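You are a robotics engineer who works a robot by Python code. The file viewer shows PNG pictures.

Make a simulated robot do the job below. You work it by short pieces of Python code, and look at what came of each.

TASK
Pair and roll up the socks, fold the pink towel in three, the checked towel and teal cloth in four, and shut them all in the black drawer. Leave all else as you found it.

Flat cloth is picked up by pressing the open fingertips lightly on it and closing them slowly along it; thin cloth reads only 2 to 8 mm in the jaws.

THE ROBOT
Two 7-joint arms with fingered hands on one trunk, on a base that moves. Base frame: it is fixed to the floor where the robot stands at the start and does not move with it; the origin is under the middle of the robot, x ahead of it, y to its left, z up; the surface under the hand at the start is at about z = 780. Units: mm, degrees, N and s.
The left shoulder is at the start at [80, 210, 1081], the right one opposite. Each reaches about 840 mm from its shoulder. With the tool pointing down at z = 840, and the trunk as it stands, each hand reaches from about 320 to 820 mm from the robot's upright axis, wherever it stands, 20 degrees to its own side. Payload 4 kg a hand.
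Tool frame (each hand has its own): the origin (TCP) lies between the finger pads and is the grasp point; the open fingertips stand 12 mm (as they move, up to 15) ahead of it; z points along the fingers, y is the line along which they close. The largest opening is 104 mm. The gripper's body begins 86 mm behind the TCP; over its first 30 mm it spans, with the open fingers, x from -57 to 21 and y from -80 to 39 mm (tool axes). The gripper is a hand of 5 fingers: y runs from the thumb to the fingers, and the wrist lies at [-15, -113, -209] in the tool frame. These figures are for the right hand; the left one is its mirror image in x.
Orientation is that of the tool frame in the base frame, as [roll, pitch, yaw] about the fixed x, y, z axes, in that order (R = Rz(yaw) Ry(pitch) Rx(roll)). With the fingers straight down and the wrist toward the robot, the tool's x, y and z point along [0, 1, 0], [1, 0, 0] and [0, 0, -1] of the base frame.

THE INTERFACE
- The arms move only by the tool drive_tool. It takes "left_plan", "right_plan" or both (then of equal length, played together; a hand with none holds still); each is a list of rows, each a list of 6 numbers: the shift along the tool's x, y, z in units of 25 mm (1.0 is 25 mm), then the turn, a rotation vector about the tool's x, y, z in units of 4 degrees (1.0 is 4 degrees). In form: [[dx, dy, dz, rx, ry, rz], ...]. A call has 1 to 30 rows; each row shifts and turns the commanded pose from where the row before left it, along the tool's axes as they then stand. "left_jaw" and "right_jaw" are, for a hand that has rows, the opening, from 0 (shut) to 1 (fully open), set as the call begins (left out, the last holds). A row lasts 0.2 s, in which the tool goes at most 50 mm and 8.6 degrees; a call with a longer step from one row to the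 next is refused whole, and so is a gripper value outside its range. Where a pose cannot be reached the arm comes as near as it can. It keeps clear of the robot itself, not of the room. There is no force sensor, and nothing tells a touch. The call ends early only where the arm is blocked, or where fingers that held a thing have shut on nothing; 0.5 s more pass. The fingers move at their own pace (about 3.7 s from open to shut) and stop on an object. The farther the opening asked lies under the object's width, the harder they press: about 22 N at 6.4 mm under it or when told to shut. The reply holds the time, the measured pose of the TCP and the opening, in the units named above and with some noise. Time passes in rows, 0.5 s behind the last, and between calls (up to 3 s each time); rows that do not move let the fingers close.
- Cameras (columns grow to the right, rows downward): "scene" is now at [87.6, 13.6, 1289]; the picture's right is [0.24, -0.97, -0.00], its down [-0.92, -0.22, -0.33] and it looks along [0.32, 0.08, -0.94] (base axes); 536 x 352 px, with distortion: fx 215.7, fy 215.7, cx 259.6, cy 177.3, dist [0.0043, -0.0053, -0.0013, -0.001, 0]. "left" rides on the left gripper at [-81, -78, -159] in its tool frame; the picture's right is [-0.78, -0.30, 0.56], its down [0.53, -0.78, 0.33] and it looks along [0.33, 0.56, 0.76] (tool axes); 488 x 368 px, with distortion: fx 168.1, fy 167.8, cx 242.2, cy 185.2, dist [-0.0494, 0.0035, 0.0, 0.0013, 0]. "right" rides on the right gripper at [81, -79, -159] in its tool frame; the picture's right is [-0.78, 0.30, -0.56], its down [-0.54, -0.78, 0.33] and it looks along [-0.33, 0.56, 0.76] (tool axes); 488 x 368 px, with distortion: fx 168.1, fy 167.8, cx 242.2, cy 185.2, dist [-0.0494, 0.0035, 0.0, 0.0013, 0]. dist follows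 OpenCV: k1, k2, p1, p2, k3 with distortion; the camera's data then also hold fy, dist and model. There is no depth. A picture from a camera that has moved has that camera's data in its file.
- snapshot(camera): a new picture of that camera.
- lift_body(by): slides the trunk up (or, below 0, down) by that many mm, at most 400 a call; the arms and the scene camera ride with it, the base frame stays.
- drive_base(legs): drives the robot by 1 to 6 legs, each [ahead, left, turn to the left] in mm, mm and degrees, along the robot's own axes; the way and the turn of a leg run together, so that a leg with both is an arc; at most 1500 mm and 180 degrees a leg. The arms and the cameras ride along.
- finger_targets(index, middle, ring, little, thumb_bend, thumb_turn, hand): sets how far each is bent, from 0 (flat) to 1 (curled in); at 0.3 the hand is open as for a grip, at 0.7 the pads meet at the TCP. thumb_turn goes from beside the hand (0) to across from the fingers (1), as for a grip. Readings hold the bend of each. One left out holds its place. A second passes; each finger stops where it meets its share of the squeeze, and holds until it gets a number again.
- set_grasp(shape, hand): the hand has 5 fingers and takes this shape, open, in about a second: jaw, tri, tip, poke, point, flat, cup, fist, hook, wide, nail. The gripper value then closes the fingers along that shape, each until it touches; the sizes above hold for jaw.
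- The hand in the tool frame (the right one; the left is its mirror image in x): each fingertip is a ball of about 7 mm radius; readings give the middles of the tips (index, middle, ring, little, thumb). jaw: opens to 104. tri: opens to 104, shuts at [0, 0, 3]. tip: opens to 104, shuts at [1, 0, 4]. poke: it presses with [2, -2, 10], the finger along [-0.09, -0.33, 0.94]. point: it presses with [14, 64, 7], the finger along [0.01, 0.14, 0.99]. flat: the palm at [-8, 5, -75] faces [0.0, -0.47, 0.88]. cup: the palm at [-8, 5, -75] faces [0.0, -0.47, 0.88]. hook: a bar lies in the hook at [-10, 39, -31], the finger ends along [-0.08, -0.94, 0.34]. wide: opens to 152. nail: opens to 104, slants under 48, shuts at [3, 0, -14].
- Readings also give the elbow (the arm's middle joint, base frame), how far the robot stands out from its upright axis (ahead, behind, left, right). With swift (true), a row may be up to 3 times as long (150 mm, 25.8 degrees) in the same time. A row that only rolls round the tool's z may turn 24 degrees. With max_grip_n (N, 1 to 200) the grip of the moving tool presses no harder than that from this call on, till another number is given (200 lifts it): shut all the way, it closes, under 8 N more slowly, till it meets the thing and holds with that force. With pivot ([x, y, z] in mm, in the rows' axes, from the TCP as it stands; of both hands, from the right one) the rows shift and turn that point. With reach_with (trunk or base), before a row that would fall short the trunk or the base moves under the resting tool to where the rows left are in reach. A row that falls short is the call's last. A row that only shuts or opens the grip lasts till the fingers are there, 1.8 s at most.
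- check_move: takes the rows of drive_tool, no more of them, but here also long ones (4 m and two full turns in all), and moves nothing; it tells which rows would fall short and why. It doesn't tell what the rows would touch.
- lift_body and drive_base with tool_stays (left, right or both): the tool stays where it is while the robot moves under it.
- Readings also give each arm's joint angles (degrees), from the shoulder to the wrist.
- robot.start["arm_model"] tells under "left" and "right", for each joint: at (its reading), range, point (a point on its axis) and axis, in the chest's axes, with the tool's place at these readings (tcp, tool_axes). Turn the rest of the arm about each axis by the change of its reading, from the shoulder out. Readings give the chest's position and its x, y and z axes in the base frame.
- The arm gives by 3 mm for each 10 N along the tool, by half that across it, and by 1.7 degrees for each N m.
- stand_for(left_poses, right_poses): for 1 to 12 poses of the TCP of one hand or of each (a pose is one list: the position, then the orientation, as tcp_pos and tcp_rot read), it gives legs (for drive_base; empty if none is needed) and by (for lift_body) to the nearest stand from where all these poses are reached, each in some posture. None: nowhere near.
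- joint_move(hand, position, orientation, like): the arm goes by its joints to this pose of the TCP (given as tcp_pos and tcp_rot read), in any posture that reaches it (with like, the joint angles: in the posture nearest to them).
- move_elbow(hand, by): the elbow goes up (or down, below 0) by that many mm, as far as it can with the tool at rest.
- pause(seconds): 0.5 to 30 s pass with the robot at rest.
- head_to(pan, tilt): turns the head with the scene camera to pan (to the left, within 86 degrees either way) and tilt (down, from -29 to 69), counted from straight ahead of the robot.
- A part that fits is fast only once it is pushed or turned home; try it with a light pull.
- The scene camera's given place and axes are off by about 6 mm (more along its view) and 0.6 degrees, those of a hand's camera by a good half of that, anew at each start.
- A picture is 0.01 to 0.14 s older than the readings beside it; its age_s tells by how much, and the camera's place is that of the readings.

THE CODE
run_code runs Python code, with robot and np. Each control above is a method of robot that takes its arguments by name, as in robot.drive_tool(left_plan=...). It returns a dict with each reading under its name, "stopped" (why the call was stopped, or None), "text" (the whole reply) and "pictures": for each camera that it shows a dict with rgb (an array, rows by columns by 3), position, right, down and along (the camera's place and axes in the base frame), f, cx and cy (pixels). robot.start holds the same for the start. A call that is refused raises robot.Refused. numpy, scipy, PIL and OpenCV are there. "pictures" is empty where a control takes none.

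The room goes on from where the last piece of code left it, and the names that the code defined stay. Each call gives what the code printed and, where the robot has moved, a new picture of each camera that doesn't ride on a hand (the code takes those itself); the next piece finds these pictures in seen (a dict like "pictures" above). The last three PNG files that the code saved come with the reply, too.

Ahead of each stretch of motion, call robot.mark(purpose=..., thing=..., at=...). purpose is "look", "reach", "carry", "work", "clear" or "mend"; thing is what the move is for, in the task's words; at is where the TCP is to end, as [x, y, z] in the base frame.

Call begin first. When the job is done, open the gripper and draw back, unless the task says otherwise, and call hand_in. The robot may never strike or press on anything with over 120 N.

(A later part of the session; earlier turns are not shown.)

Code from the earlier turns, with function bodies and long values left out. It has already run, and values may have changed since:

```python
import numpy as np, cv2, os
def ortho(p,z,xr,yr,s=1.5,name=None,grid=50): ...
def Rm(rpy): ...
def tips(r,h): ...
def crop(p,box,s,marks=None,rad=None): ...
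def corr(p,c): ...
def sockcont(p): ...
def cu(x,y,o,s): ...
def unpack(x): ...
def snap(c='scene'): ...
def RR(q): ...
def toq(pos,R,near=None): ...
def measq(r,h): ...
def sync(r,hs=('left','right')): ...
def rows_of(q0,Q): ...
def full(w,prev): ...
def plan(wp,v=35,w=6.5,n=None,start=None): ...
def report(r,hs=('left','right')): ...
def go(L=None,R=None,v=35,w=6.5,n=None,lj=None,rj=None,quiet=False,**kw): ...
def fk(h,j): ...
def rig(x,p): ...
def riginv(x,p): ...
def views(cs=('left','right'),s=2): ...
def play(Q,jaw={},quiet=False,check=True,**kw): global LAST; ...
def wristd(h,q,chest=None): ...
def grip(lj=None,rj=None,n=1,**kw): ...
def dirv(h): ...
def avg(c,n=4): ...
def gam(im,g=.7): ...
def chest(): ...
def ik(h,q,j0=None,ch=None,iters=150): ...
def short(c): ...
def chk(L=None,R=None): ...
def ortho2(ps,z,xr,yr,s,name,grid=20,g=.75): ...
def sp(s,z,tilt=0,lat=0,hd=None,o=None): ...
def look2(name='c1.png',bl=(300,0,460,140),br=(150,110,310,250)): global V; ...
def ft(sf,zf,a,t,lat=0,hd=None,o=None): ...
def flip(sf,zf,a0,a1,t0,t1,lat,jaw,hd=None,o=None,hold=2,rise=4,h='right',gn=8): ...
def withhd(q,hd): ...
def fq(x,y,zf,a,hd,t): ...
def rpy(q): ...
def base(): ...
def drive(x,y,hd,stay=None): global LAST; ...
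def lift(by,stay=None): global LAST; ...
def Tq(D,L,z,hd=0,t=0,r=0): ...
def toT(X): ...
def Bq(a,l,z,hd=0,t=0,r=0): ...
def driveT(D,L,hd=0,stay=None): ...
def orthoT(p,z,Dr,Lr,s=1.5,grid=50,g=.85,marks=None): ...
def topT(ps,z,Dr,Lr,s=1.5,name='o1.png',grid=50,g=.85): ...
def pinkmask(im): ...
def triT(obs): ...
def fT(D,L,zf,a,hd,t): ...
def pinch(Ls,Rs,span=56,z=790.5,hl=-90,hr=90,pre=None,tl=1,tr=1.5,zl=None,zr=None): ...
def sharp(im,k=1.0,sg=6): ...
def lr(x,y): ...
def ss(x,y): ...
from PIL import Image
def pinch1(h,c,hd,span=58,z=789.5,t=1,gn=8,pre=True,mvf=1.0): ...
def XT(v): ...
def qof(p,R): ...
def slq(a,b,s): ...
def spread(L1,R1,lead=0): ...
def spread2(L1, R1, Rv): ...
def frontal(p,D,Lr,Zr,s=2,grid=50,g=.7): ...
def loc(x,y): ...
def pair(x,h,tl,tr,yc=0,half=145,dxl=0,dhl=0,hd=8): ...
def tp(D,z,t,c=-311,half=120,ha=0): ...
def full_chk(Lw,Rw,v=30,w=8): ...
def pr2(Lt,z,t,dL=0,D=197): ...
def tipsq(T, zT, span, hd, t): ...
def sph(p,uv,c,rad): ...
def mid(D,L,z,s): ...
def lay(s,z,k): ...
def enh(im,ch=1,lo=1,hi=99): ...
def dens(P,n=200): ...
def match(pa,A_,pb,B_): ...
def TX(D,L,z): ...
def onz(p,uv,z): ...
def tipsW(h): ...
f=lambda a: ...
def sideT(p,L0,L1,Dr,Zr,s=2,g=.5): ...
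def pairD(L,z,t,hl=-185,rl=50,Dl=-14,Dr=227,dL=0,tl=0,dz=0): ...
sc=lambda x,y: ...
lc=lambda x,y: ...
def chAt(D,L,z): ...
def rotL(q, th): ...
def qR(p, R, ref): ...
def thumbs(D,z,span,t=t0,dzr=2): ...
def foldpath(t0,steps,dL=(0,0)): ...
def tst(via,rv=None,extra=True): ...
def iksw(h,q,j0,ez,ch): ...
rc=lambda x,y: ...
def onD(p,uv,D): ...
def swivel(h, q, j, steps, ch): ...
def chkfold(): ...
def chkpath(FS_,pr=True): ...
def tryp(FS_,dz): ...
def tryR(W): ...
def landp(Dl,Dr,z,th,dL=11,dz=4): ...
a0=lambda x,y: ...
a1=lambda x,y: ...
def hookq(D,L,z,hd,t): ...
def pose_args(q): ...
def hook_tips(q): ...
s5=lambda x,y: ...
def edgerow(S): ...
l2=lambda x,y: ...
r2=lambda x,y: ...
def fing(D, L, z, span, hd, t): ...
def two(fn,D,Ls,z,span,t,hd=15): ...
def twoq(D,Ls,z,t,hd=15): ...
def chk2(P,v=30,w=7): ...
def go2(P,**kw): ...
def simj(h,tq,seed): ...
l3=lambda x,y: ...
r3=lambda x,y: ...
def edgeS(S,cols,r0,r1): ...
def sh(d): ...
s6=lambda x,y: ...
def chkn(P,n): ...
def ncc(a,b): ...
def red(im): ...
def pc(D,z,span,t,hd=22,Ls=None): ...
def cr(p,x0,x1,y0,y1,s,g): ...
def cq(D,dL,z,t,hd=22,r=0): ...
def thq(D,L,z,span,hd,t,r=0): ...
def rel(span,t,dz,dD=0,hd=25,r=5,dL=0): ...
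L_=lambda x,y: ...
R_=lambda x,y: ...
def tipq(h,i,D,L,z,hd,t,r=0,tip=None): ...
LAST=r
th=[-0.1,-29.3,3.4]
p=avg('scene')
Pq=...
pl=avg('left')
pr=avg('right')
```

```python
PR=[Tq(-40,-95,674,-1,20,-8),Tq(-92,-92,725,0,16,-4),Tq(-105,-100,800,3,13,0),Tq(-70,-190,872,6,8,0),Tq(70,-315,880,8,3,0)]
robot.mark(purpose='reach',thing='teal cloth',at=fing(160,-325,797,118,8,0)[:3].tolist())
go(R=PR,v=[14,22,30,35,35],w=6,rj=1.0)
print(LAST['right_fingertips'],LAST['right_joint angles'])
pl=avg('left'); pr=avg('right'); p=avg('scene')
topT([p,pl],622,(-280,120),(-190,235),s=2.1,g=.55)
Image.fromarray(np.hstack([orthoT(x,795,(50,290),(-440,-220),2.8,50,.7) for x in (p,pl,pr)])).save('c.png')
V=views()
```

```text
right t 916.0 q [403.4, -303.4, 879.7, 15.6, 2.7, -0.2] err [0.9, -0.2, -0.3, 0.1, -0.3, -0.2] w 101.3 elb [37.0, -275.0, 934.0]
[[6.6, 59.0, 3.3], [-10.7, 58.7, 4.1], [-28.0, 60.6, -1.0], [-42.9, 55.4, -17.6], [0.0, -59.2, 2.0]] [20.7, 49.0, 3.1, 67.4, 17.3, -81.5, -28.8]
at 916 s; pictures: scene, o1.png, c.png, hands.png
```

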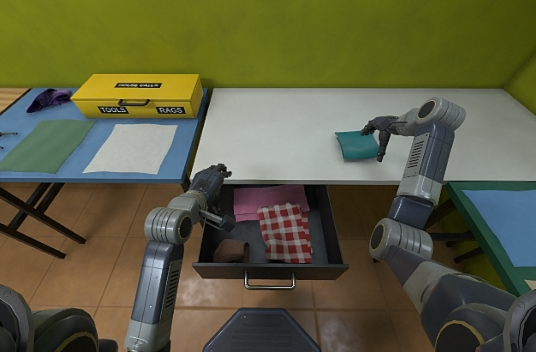

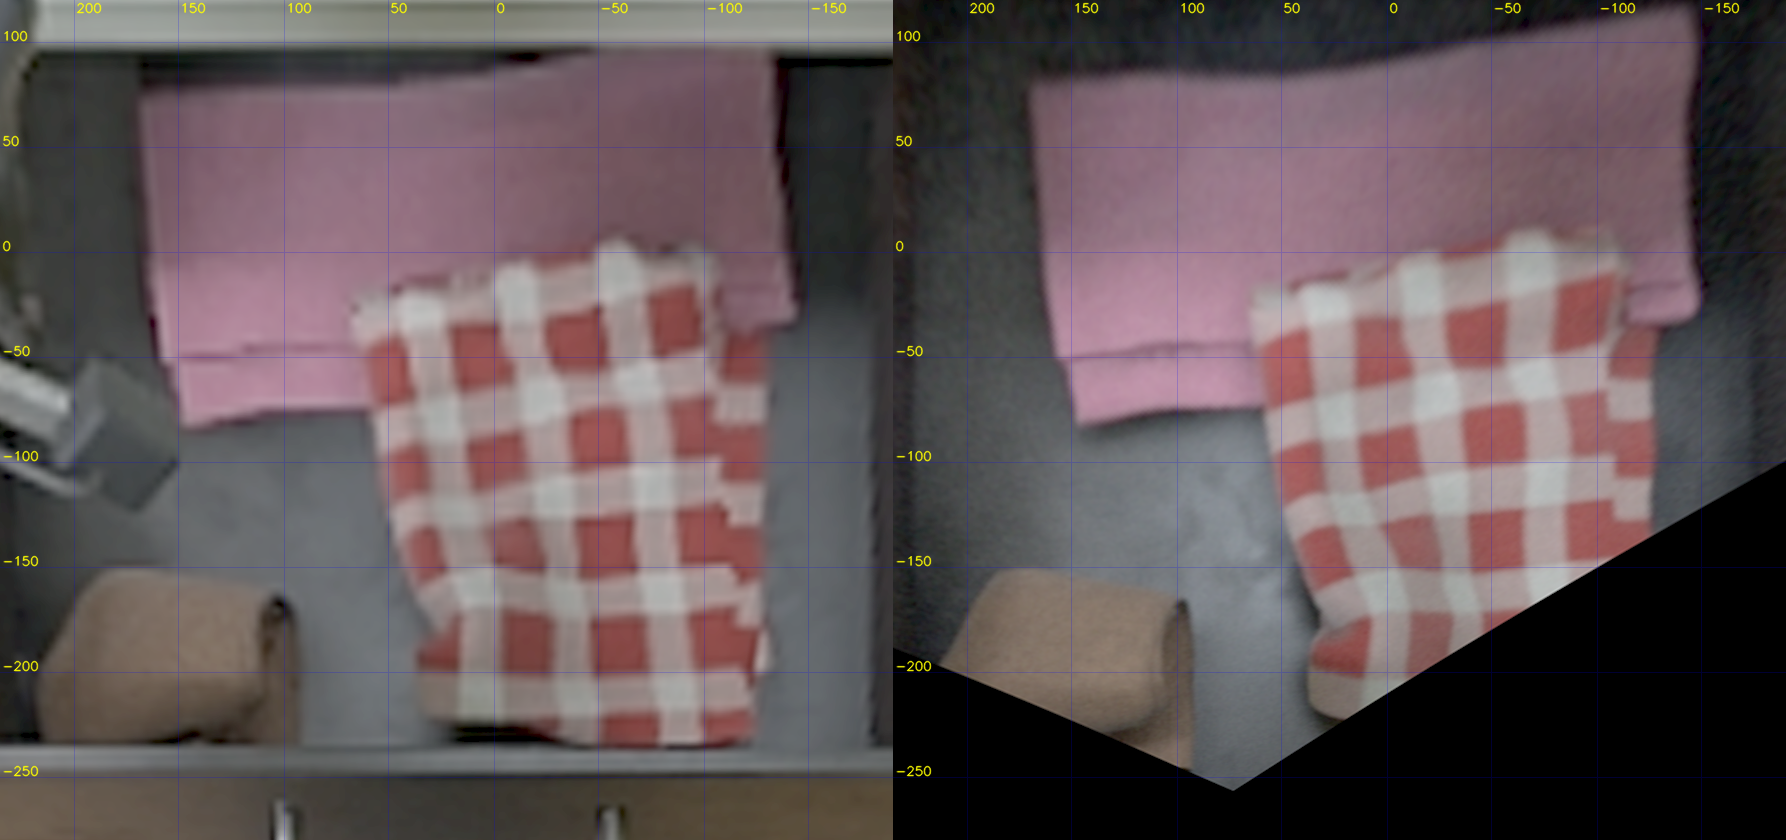

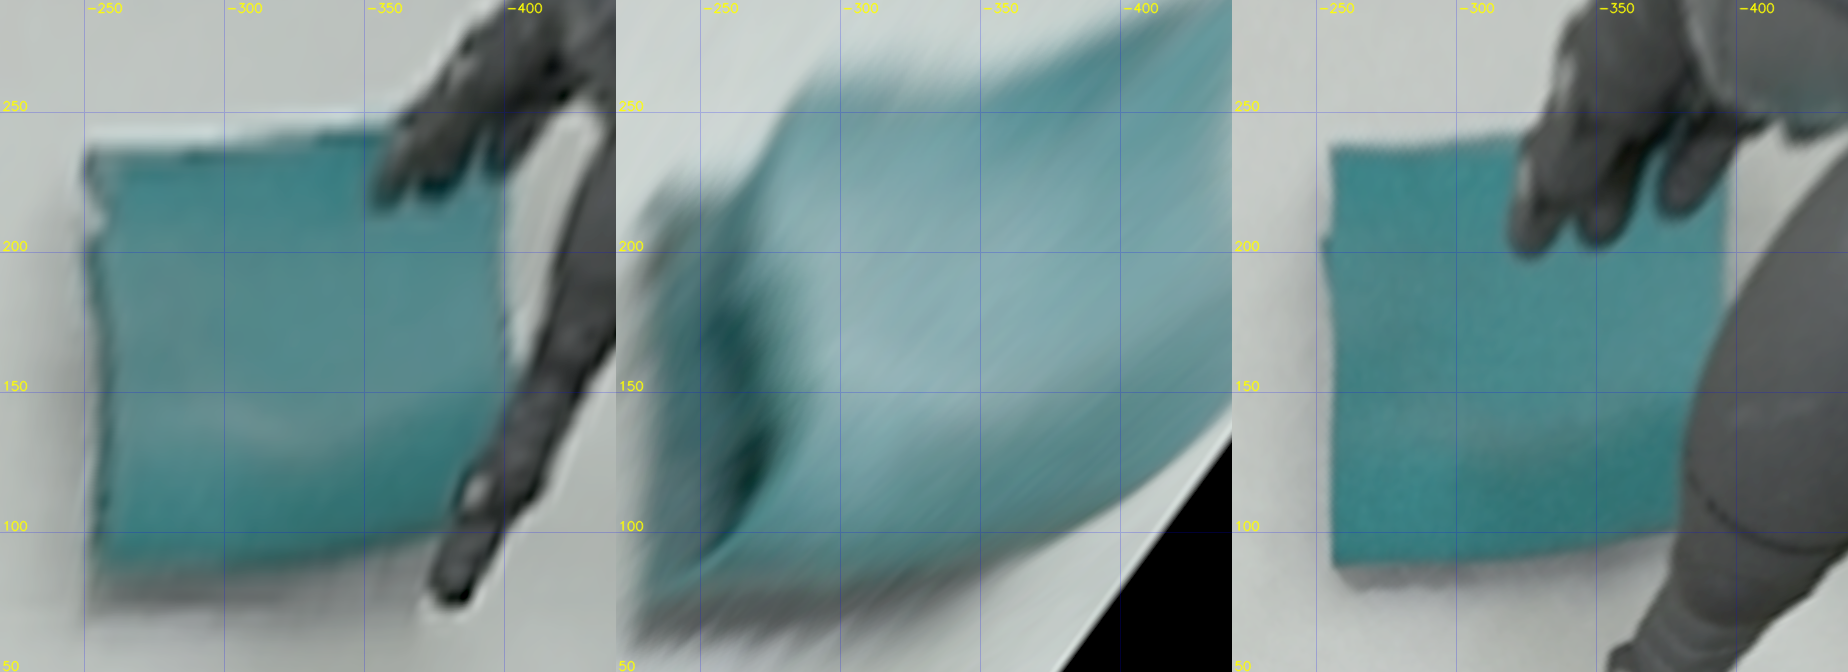

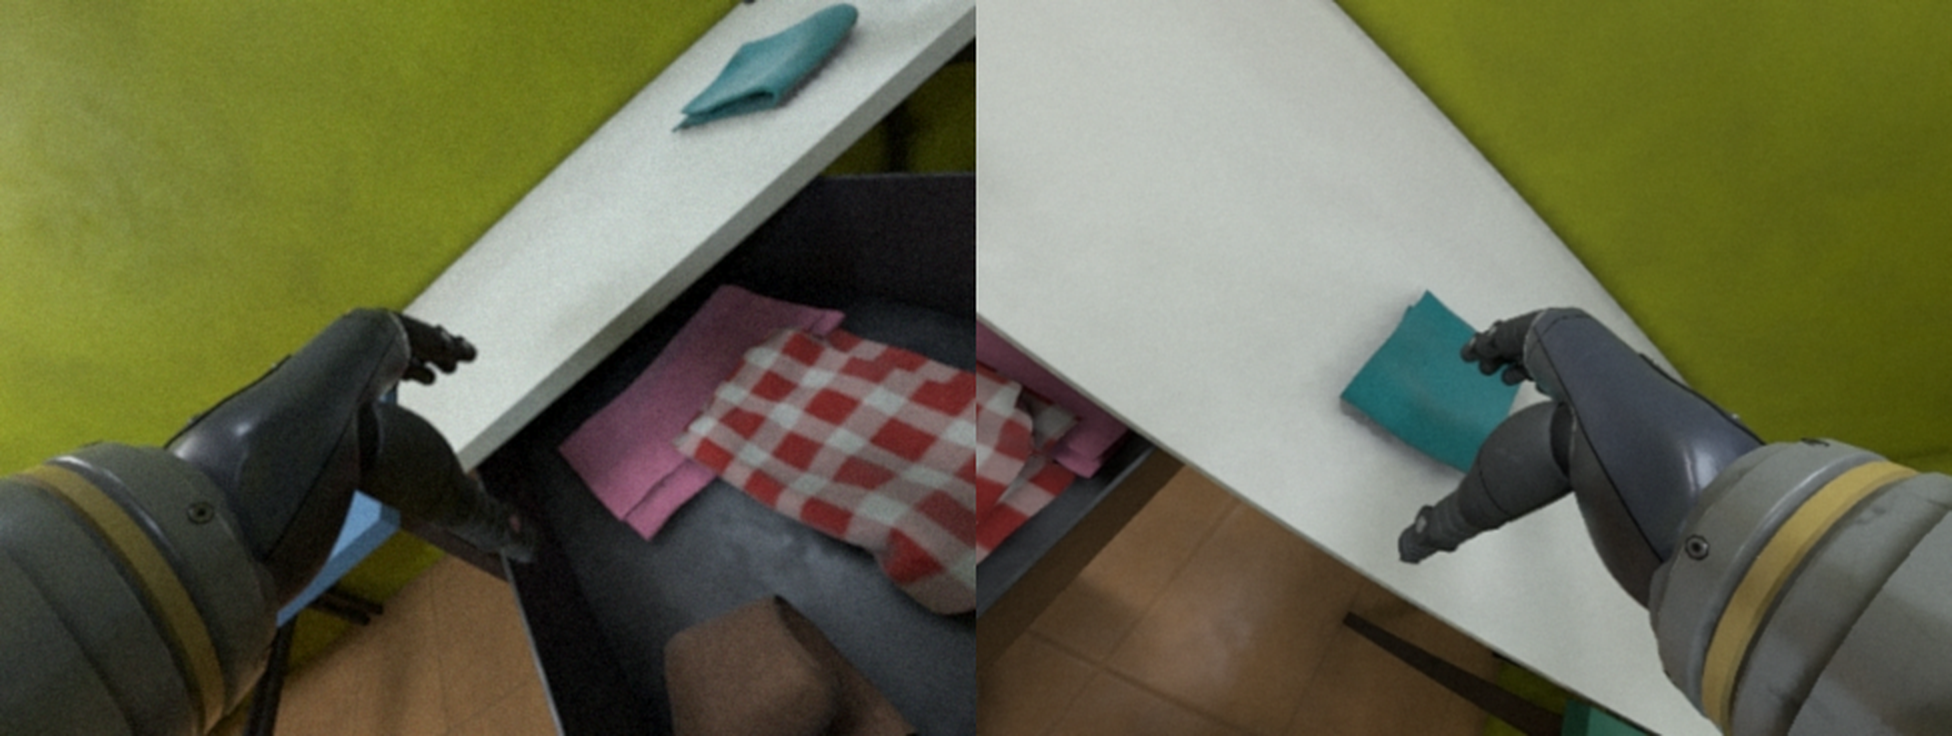

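```python
go(R=[fing(160,-323,835,118,8,0),fing(166,-324,808,118,8,0),fing(166,-324,796,118,8,0)],v=[20,12,6])
print([np.r_[toT(x),x[2]].round(1).tolist() for x in tipsW('right')])
pl=avg('left'); pr=avg('right')
Image.fromarray(np.hstack([cr(pr,160,320,110,280,6,.6),cr(pl,320,450,0,100,10.2,.6)])).save('c.png')
```

```text
right t 918.1 q [444.1, -315.2, 801.9, 15.8, 0.5, -0.4] err [2.1, 0.1, 2.4, 0.3, 0.5, -0.4] w 100.7 elb [52.0, -280.0, 951.0]
[[167.1, -317.3, 799.1], [169.0, -334.8, 799.5], [173.7, -351.3, 803.6], [170.5, -366.7, 820.3], [51.1, -340.9, 799.4]]
at 918 s; pictures: scene
```

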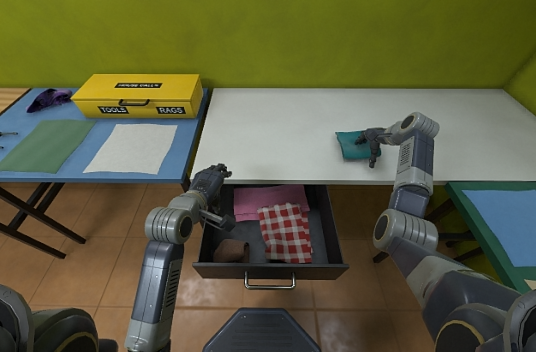

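```python
robot.mark(purpose='carry',thing='teal cloth',at=fing(34,-322,798,118,8,30)[:3].tolist())
go(R=[fing(158,-324,797.8,118,8,0),fing(100,-323,797.8,118,8,3)],v=[5,10])
print([np.r_[toT(x),x[2]].round(1).tolist() for x in tipsW('right')])
pl=avg('left'); pr=avg('right'); p=avg('scene')
topT([p,pr],795,(-30,230),(-440,-220),s=3,g=.7)
```

```text
right t 920.3 q [378.5, -322.4, 800.2, 15.4, 3.5, -0.4] err [2.1, 0.6, 2.0, -0.1, 0.5, -0.4] w 100.3 elb [-6.0, -272.0, 898.0]
[[94.7, -317.5, 798.2], [102.7, -333.8, 800.7], [107.4, -350.3, 805.1], [103.7, -365.8, 821.9], [-15.8, -338.2, 794.2]]
at 920 s; pictures: scene, o1.png
```

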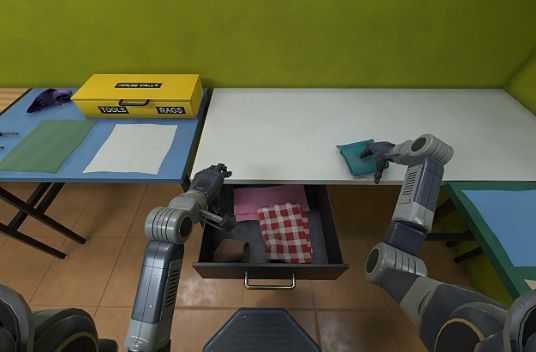

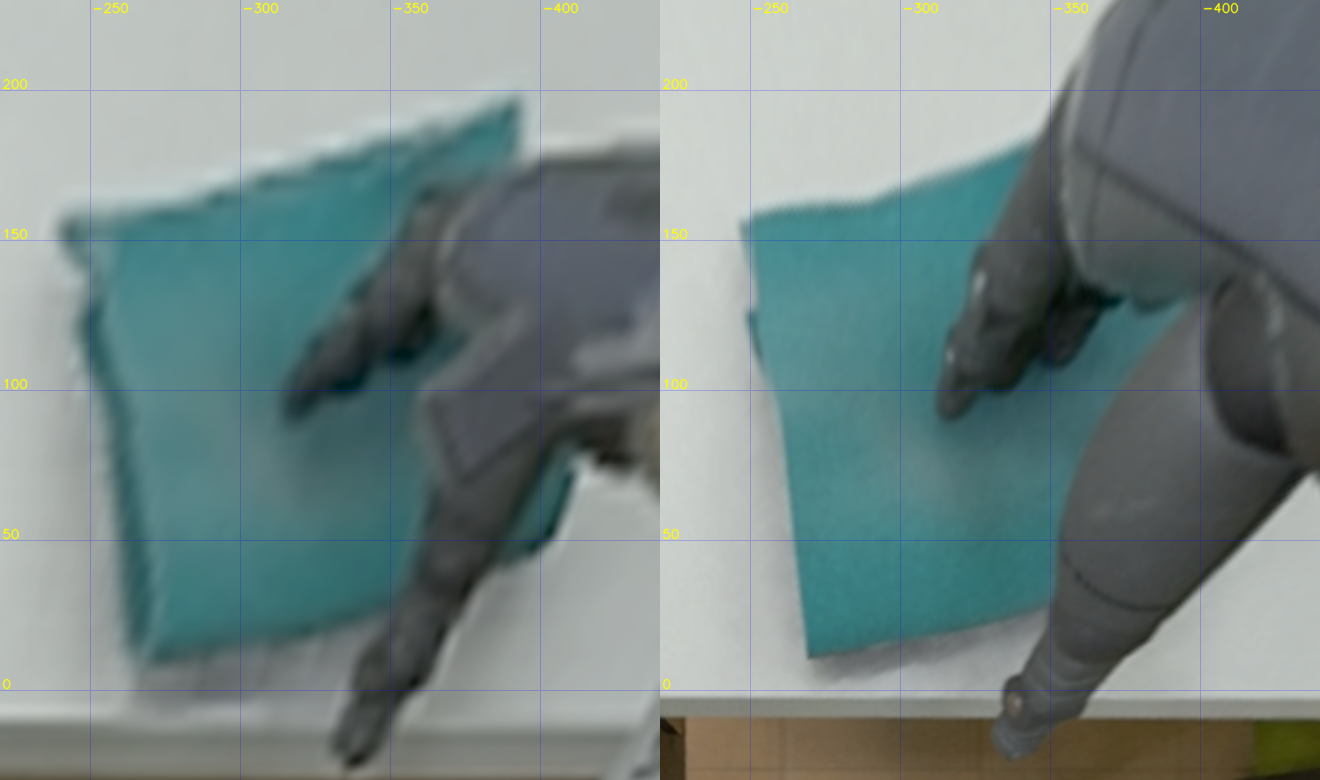

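```python
go(R=[fing(72,-323,798.6,118,9,14),fing(39,-323,798.8,118,10,31)],v=8,w=3.5)
print([np.r_[toT(x),x[2]].round(1).tolist() for x in tipsW('right')],LAST['right_joint angles'])
pl=avg('left'); pr=avg('right'); p=avg('scene')
topT([p,pr],790,(-80,180),(-440,-220),s=3,g=.7)
V=views()
```

```text
right t 922.6 q [324.8, -330.7, 774.0, 17.8, 31.4, -0.4] err [1.9, 0.2, 2.6, 0.3, 0.4, -0.4] w 101.3 elb [-117.0, -243.0, 850.0]
[[34.6, -317.5, 797.6], [43.5, -333.7, 800.8], [44.6, -350.6, 806.6], [34.6, -367.4, 818.7], [-59.4, -341.6, 741.0]] [28.2, 14.5, 12.4, 80.4, 57.0, -56.0, -68.7]
at 923 s; pictures: scene, o1.png, hands.png
```

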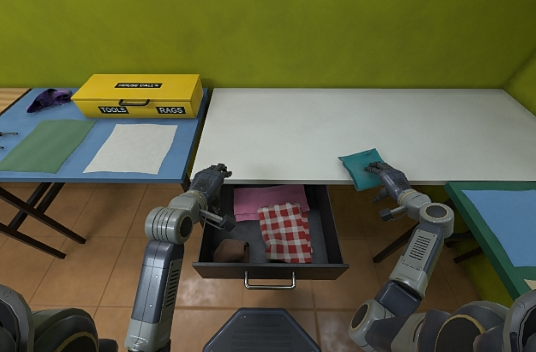

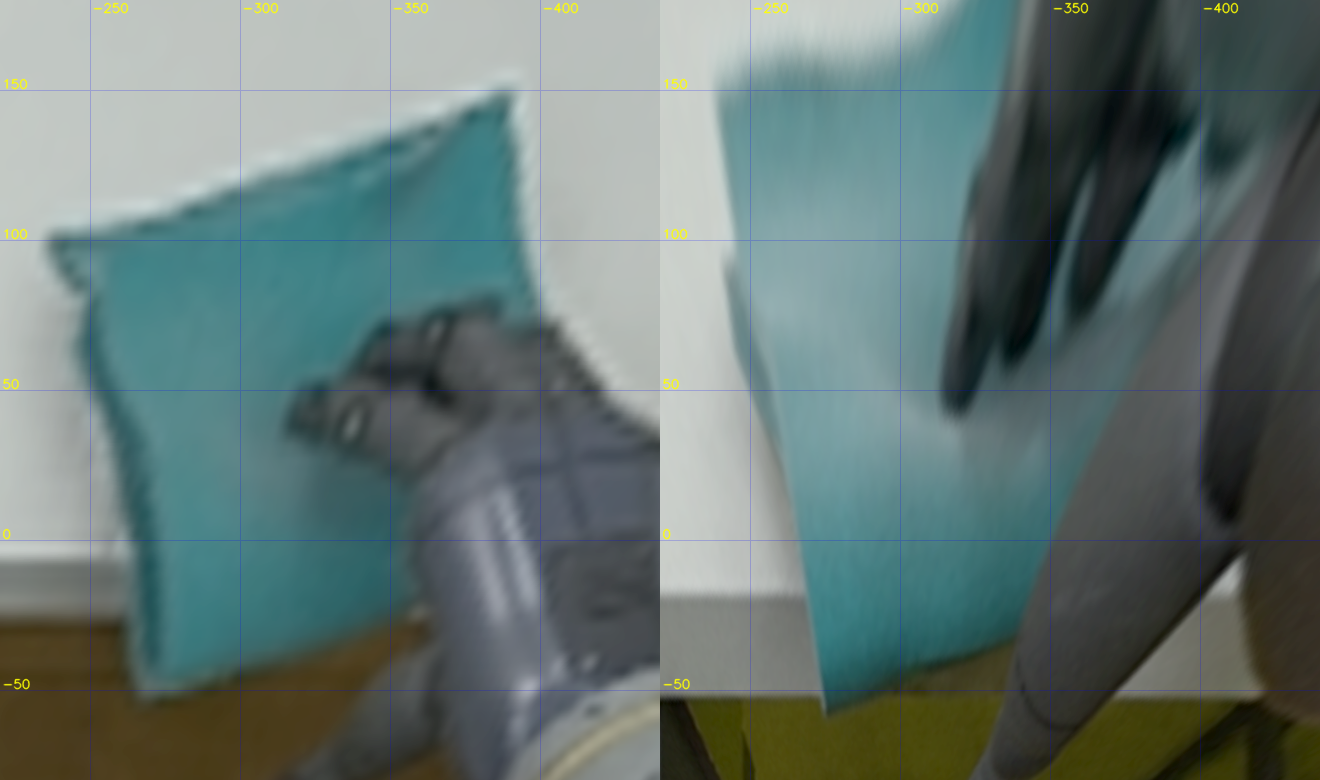

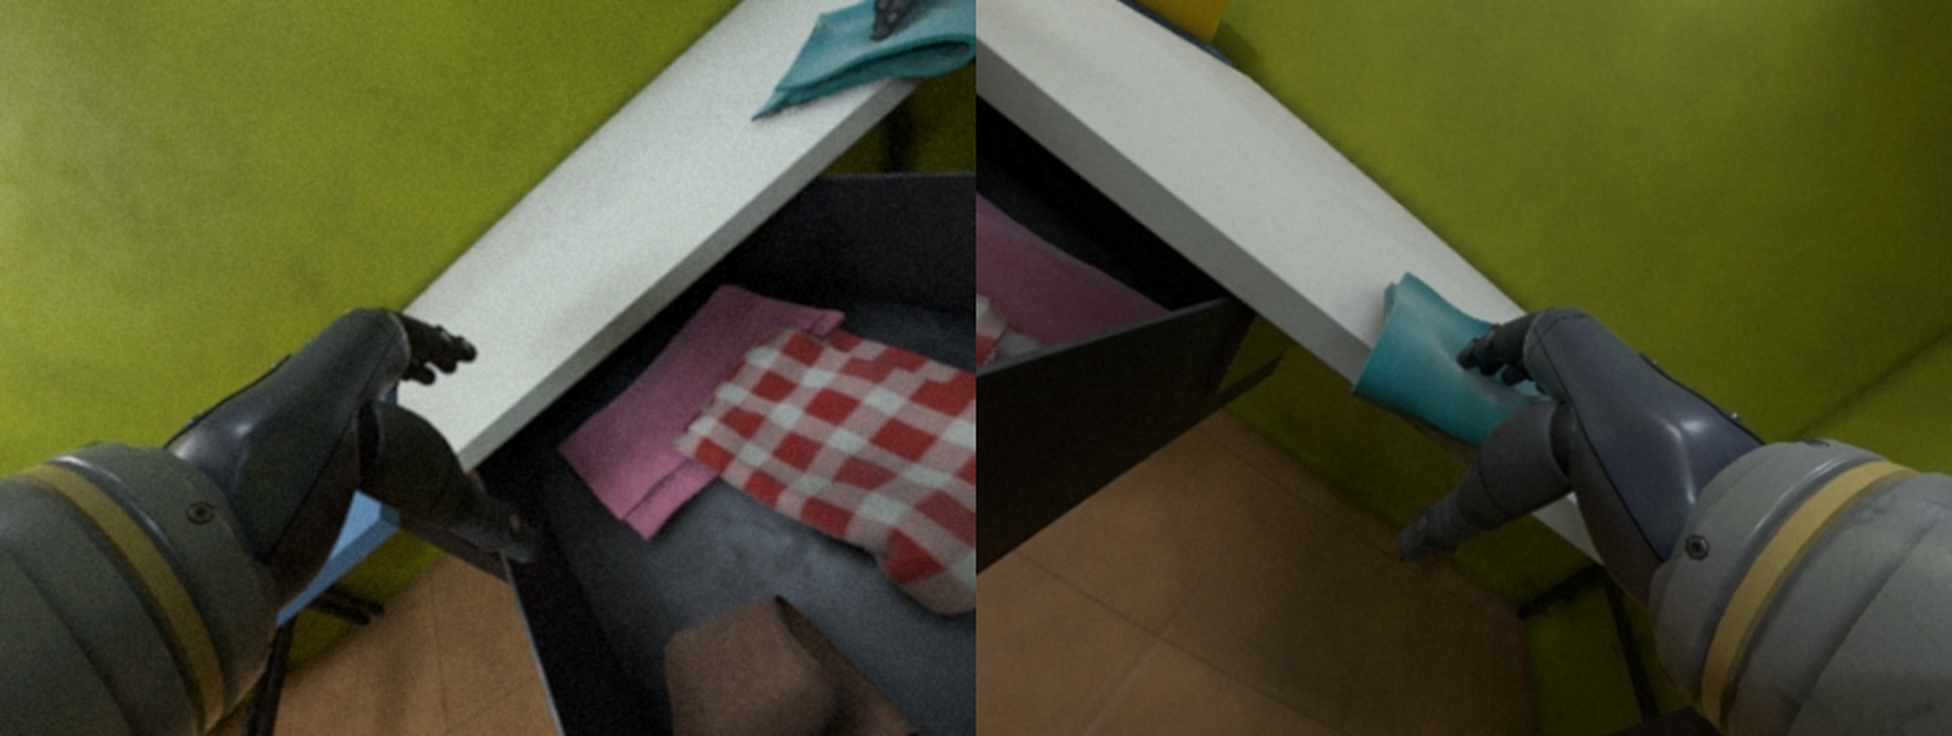

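```python
robot.mark(purpose='reach',thing='teal cloth',at=fing(8,-327,800,28,14,50)[:3].tolist())
go(R=[fing(37,-324,800,98,12,38),fing(32,-325,800.3,75,13,44),fing(23,-326,800.5,52,14,47)],n=12,rj=38/104,max_grip_n=8)
print([np.r_[toT(x),x[2]].round(1).tolist() for x in tipsW('right')])
go(R=[fing(12,-327,800.5,34,14,49),fing(7,-327,800.8,27,14,50)],n=7,rj=0)
print([np.r_[toT(x),x[2]].round(1).tolist() for x in tipsW('right')],LAST['right_joint angles'])
pl=avg('left'); pr=avg('right'); p=avg('scene')
topT([p],790,(-80,180),(-440,-220),s=3,g=.7)
V=views()
```

```text
right t 925.5 q [339.3, -327.1, 782.8, 21.8, 46.6, -0.4] err [0.8, 0.5, -1.1, 0.3, -0.4, -0.4] w 42.9 elb [-112.0, -245.0, 851.0]
[[26.0, -319.4, 802.3], [31.1, -335.2, 805.0], [32.3, -351.0, 806.4], [27.4, -366.7, 814.0], [-6.1, -332.6, 769.7]]
right t 927.7 q [332.0, -326.7, 791.9, 21.9, 50.0, -0.5] err [0.9, 0.8, -0.8, 0.4, -0.0, -0.5] w 26.7 elb [-119.0, -242.0, 850.0]
[[11.0, -318.8, 806.6], [16.6, -335.0, 806.3], [17.4, -351.3, 806.8], [12.3, -368.0, 816.8], [-8.9, -330.5, 783.6]] [28.9, 14.0, 16.9, 71.0, 85.9, -58.8, -95.1]
at 928 s; pictures: scene, o1.png, hands.png
```

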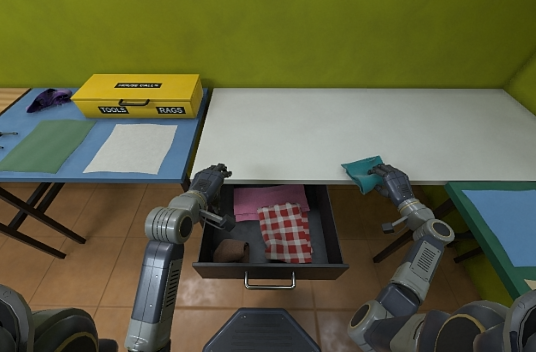

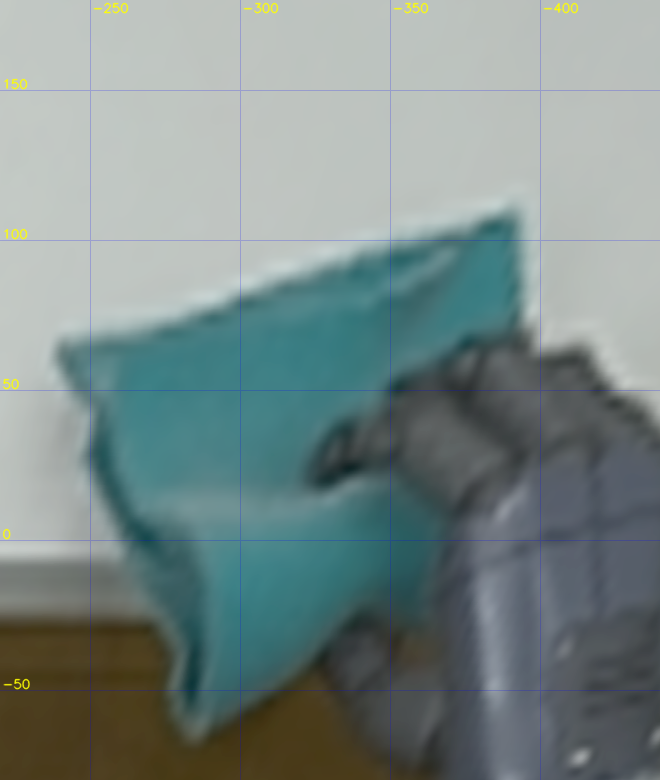

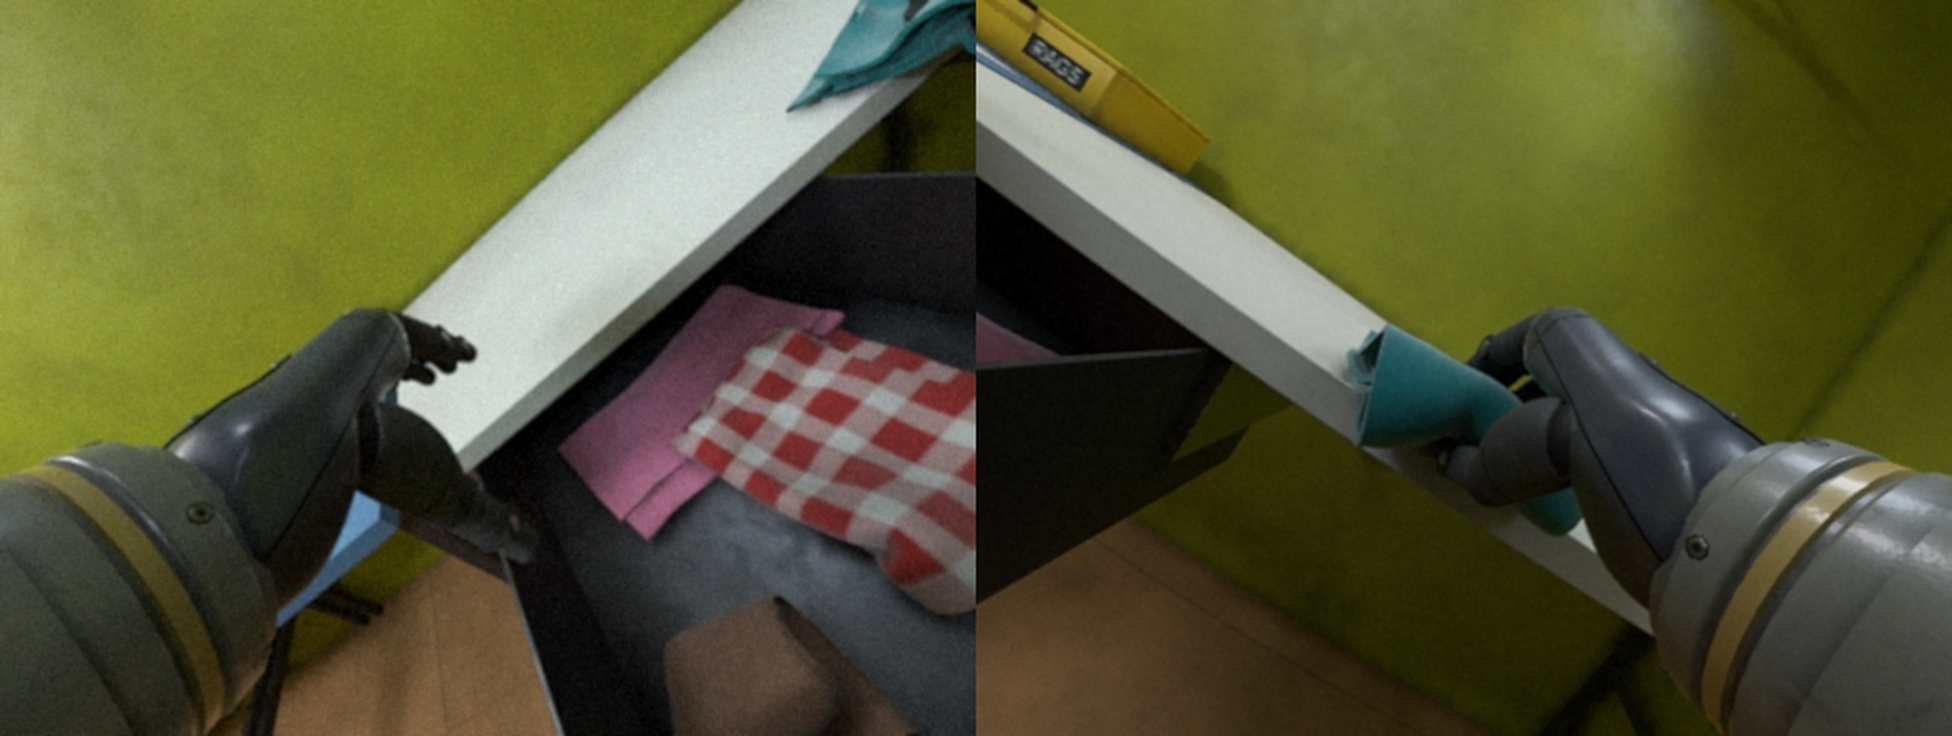

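```python
PR=[Tq(-8,-329,812,14,50),Tq(-45,-310,868,14,48),Tq(-85,-120,890,14,46),Tq(-92,80,870,14,44),Tq(-92,132,825,14,42)]
PL=[Tq(-96,175,852,-14,24),Tq(-105,225,865,-17,25),Tq(-125,320,880,-22,26),Tq(-135,355,885,-25,26),Tq(-136,360,885,-25,26)]
print(chk2(list(zip(PL,PR)),26,6))
robot.mark(purpose='carry',thing='teal cloth',at=Tq(-90,135,645,14,15)[:3].tolist())
go(L=PL,R=PR,v=[7,16,30,30,18],w=6)
print(LAST['left_joint angles'],LAST['right_joint angles'])
pl=avg('left'); pr=avg('right'); p=avg('scene')
V=views(); Image.fromarray(cr(p,150,330,140,300,6,.7)).save('c.png')
```

```text
22 ['every row is in reach']
True
left t 935.2 q [111.0, 340.7, 884.0, -17.2, 25.9, -0.2] err [0.8, 1.5, -1.0, 0.3, -0.1, -0.2] w 102.6 elb [-197.0, 204.0, 847.0]
right t 935.2 q [183.6, 119.3, 823.1, 21.4, 41.7, 0.1] err [0.0, 0.4, -1.9, -0.1, -0.3, 0.1] w 21.8 elb [-150.9, -242.0, 846.0]
[31.8, 9.6, 17.5, 113.1, 56.3, -93.2, -55.0] [0.9, 5.6, -56.4, 94.3, -61.7, -45.8, 67.9]
at 936 s; pictures: scene, hands.png, c.png
```

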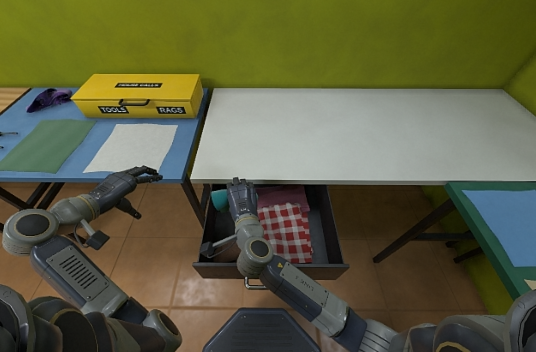

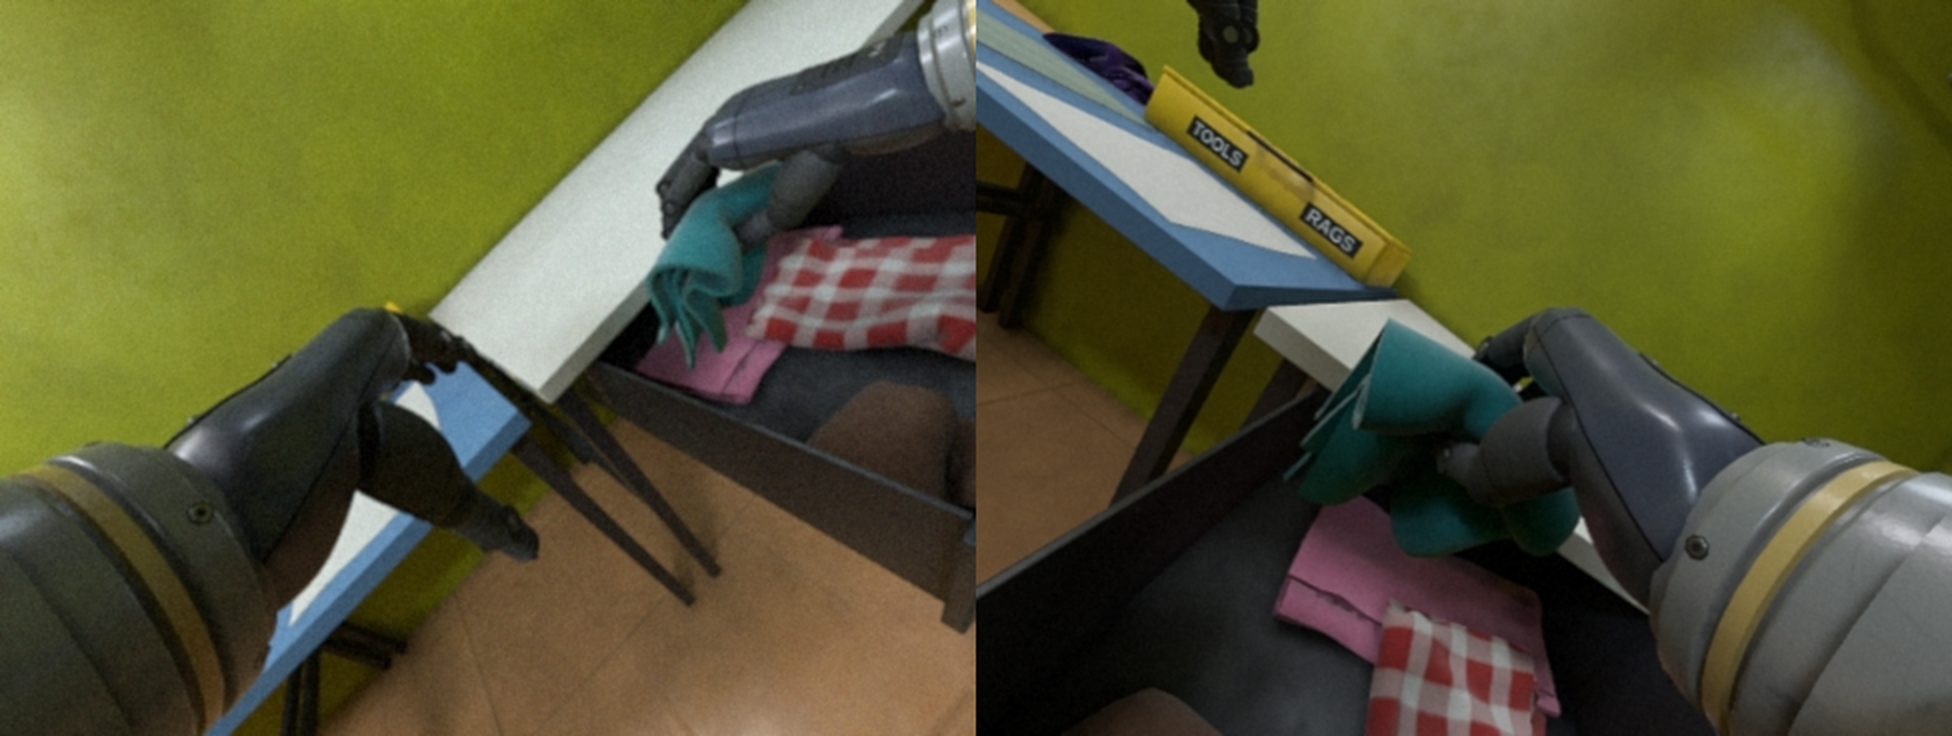

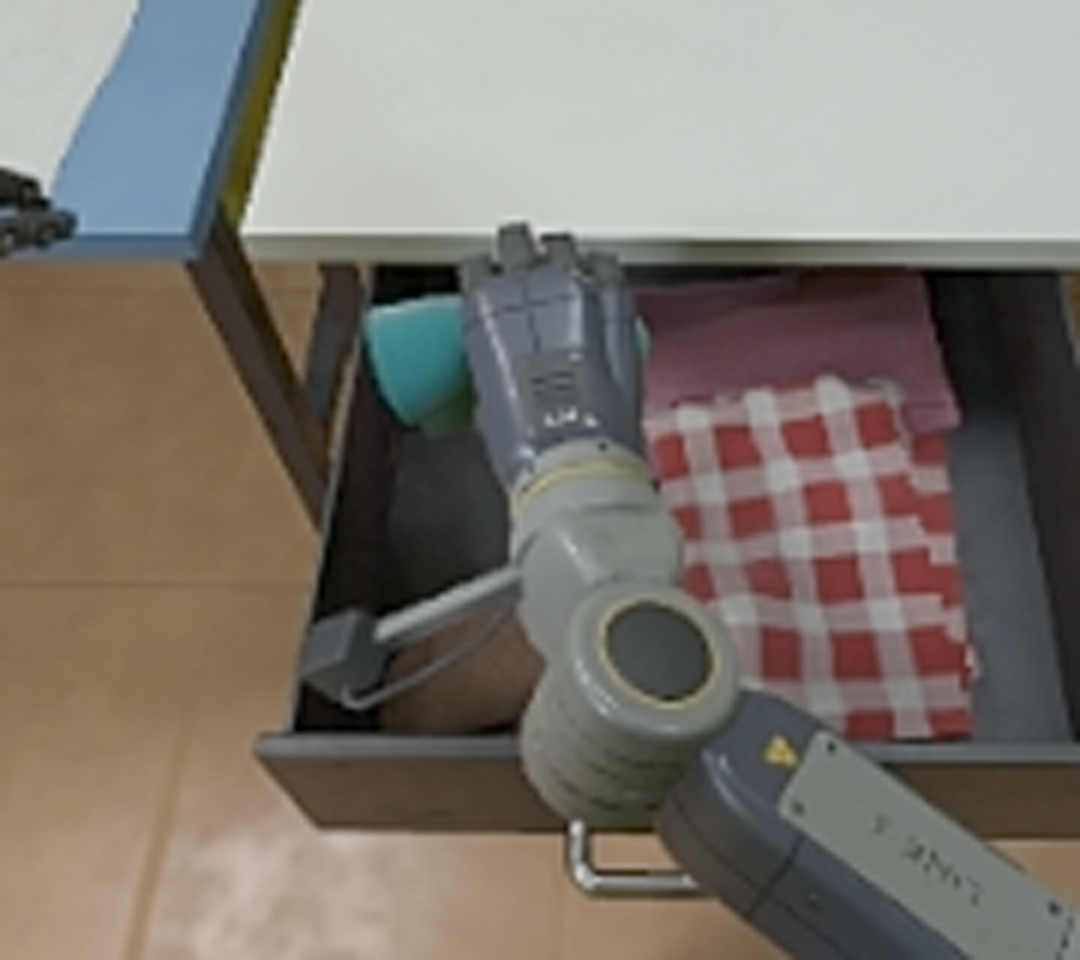

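```python
Image.fromarray(np.hstack([cr(pl,300,420,70,200,7.5,.5),cr(pr,140,310,150,280,7.5,.5)])).save('c2.png')
print(np.r_[toT(pl['position']),pl['position'][2]],np.r_[toT(pr['position']),pr['position'][2]])
```

```text
[-294.27662547  344.35421084  989.03083103] [-268.67484575  170.11224122  890.98427542]
at 936 s; pictures: none, as the robot has not moved
```

```python
Image.fromarray(np.hstack([cr(pl,300,420,70,200,6,.5),cr(pr,140,310,150,280,6,.5)])).save('c.png')
```

```text
at 936 s; pictures: c.png
```

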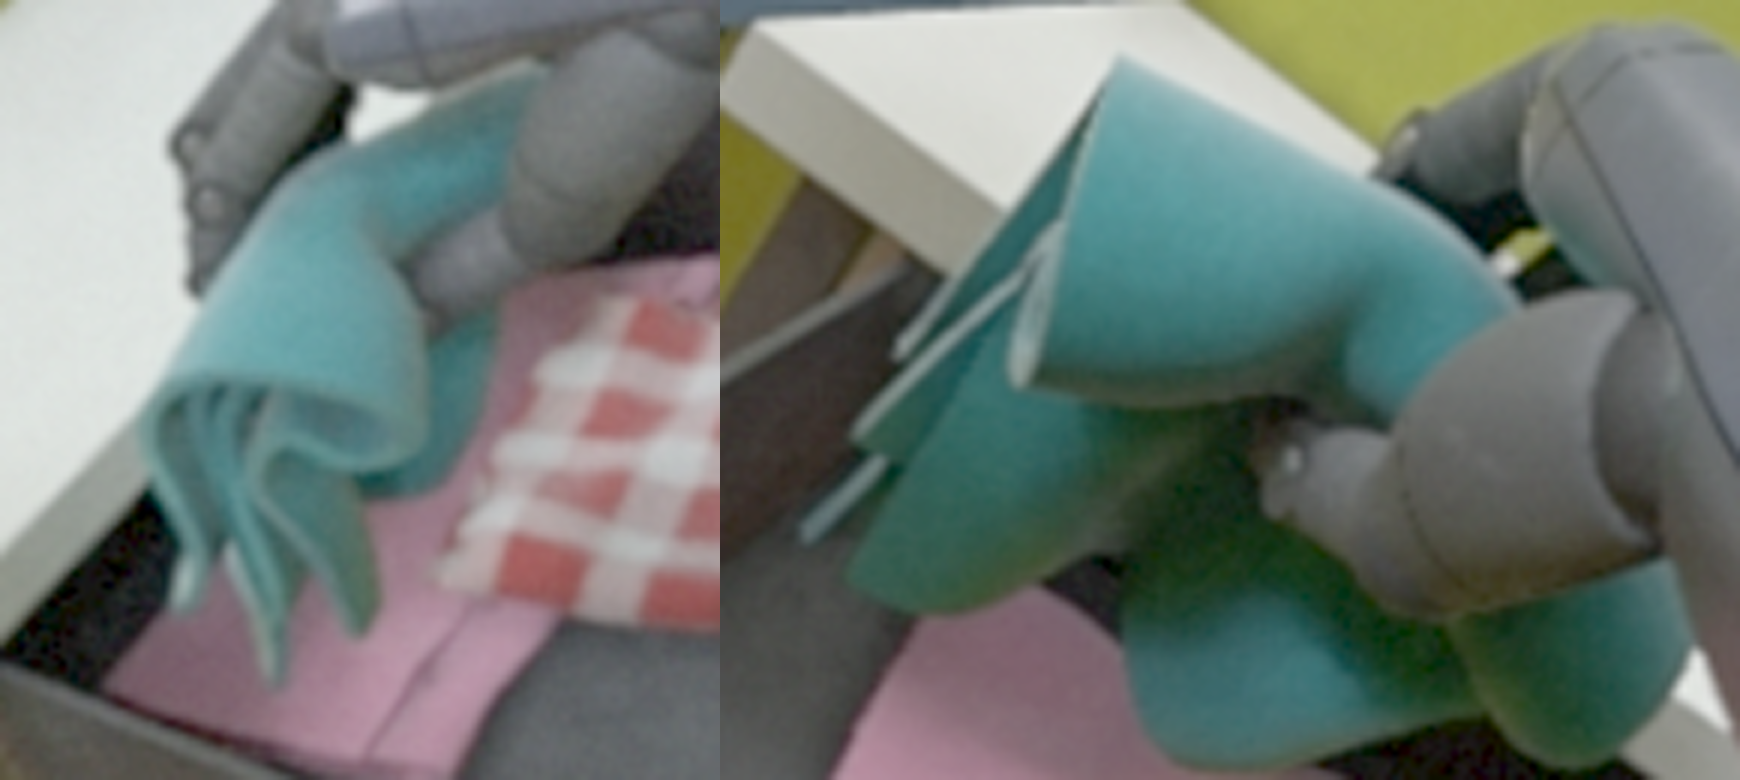

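```python
L_=lambda x,y:(300+x/6,70+y/6); R_=lambda x,y:(140+(x-720)/6,150+y/6)
for n,a,b in [('bottom',(360,635),(850,585)),('long',(277,685),(803,540)),('top',(180,612),(895,355)),('spine',(400,455),(1020,385)),('mid',(300,590),(855,440)),('pleat',(400,495),(1200,765))]:
    print(n,triT([(pl,L_(*a)),(pr,R_(*b))]))
print([np.r_[toT(x),x[2]].round(1).tolist() for x in tipsW('right')])
```

```text
bottom (array([-111.3,  180.9,  750. ]), array([0.2, 0.3]))
long (array([-89.5, 195.3, 733.8]), array([0.5, 0.9]))
top (array([-76.9, 203.6, 772.4]), array([0.2, 0.3]))
spine (array([-139. ,  176.5,  817.6]), array([0.3, 0.6]))
mid (array([-113.7,  193.7,  779.8]), array([1.5, 2.5]))
pleat (array([-48.4,  85.1, 705.3]), array([0.8, 1.2]))
[[-76.0, 142.4, 833.9], [-71.8, 126.2, 835.1], [-72.8, 108.5, 834.6], [-75.3, 93.2, 844.2], [-97.3, 132.1, 816.8]]
at 936 s; pictures: none, as the robot has not moved
```

```python
PR=[Tq(-115,138,785,10,30),Tq(-126,141,742,7,18),Tq(-126,141,716,6,13)]
go(R=PR,v=[16,14,9],w=5)
print(LAST['right_joint angles'])
pl=avg('left'); pr=avg('right'); p=avg('scene')
Image.fromarray(np.hstack([cr(pl,340,460,120,260,6,.5),cr(pr,130,310,150,290,6,.5)])).save('c.png')
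V=views()
```

```text
right t 938.0 q [148.0, 124.1, 714.6, 13.6, 12.6, -0.1] err [-0.7, 0.8, -1.4, 0.1, -0.4, -0.1] w 17.2 elb [-88.0, -214.0, 857.0]
[-12.7, 18.4, -52.8, 82.3, -29.7, -69.2, 65.9]
at 942 s; pictures: scene, c.png, hands.png
```

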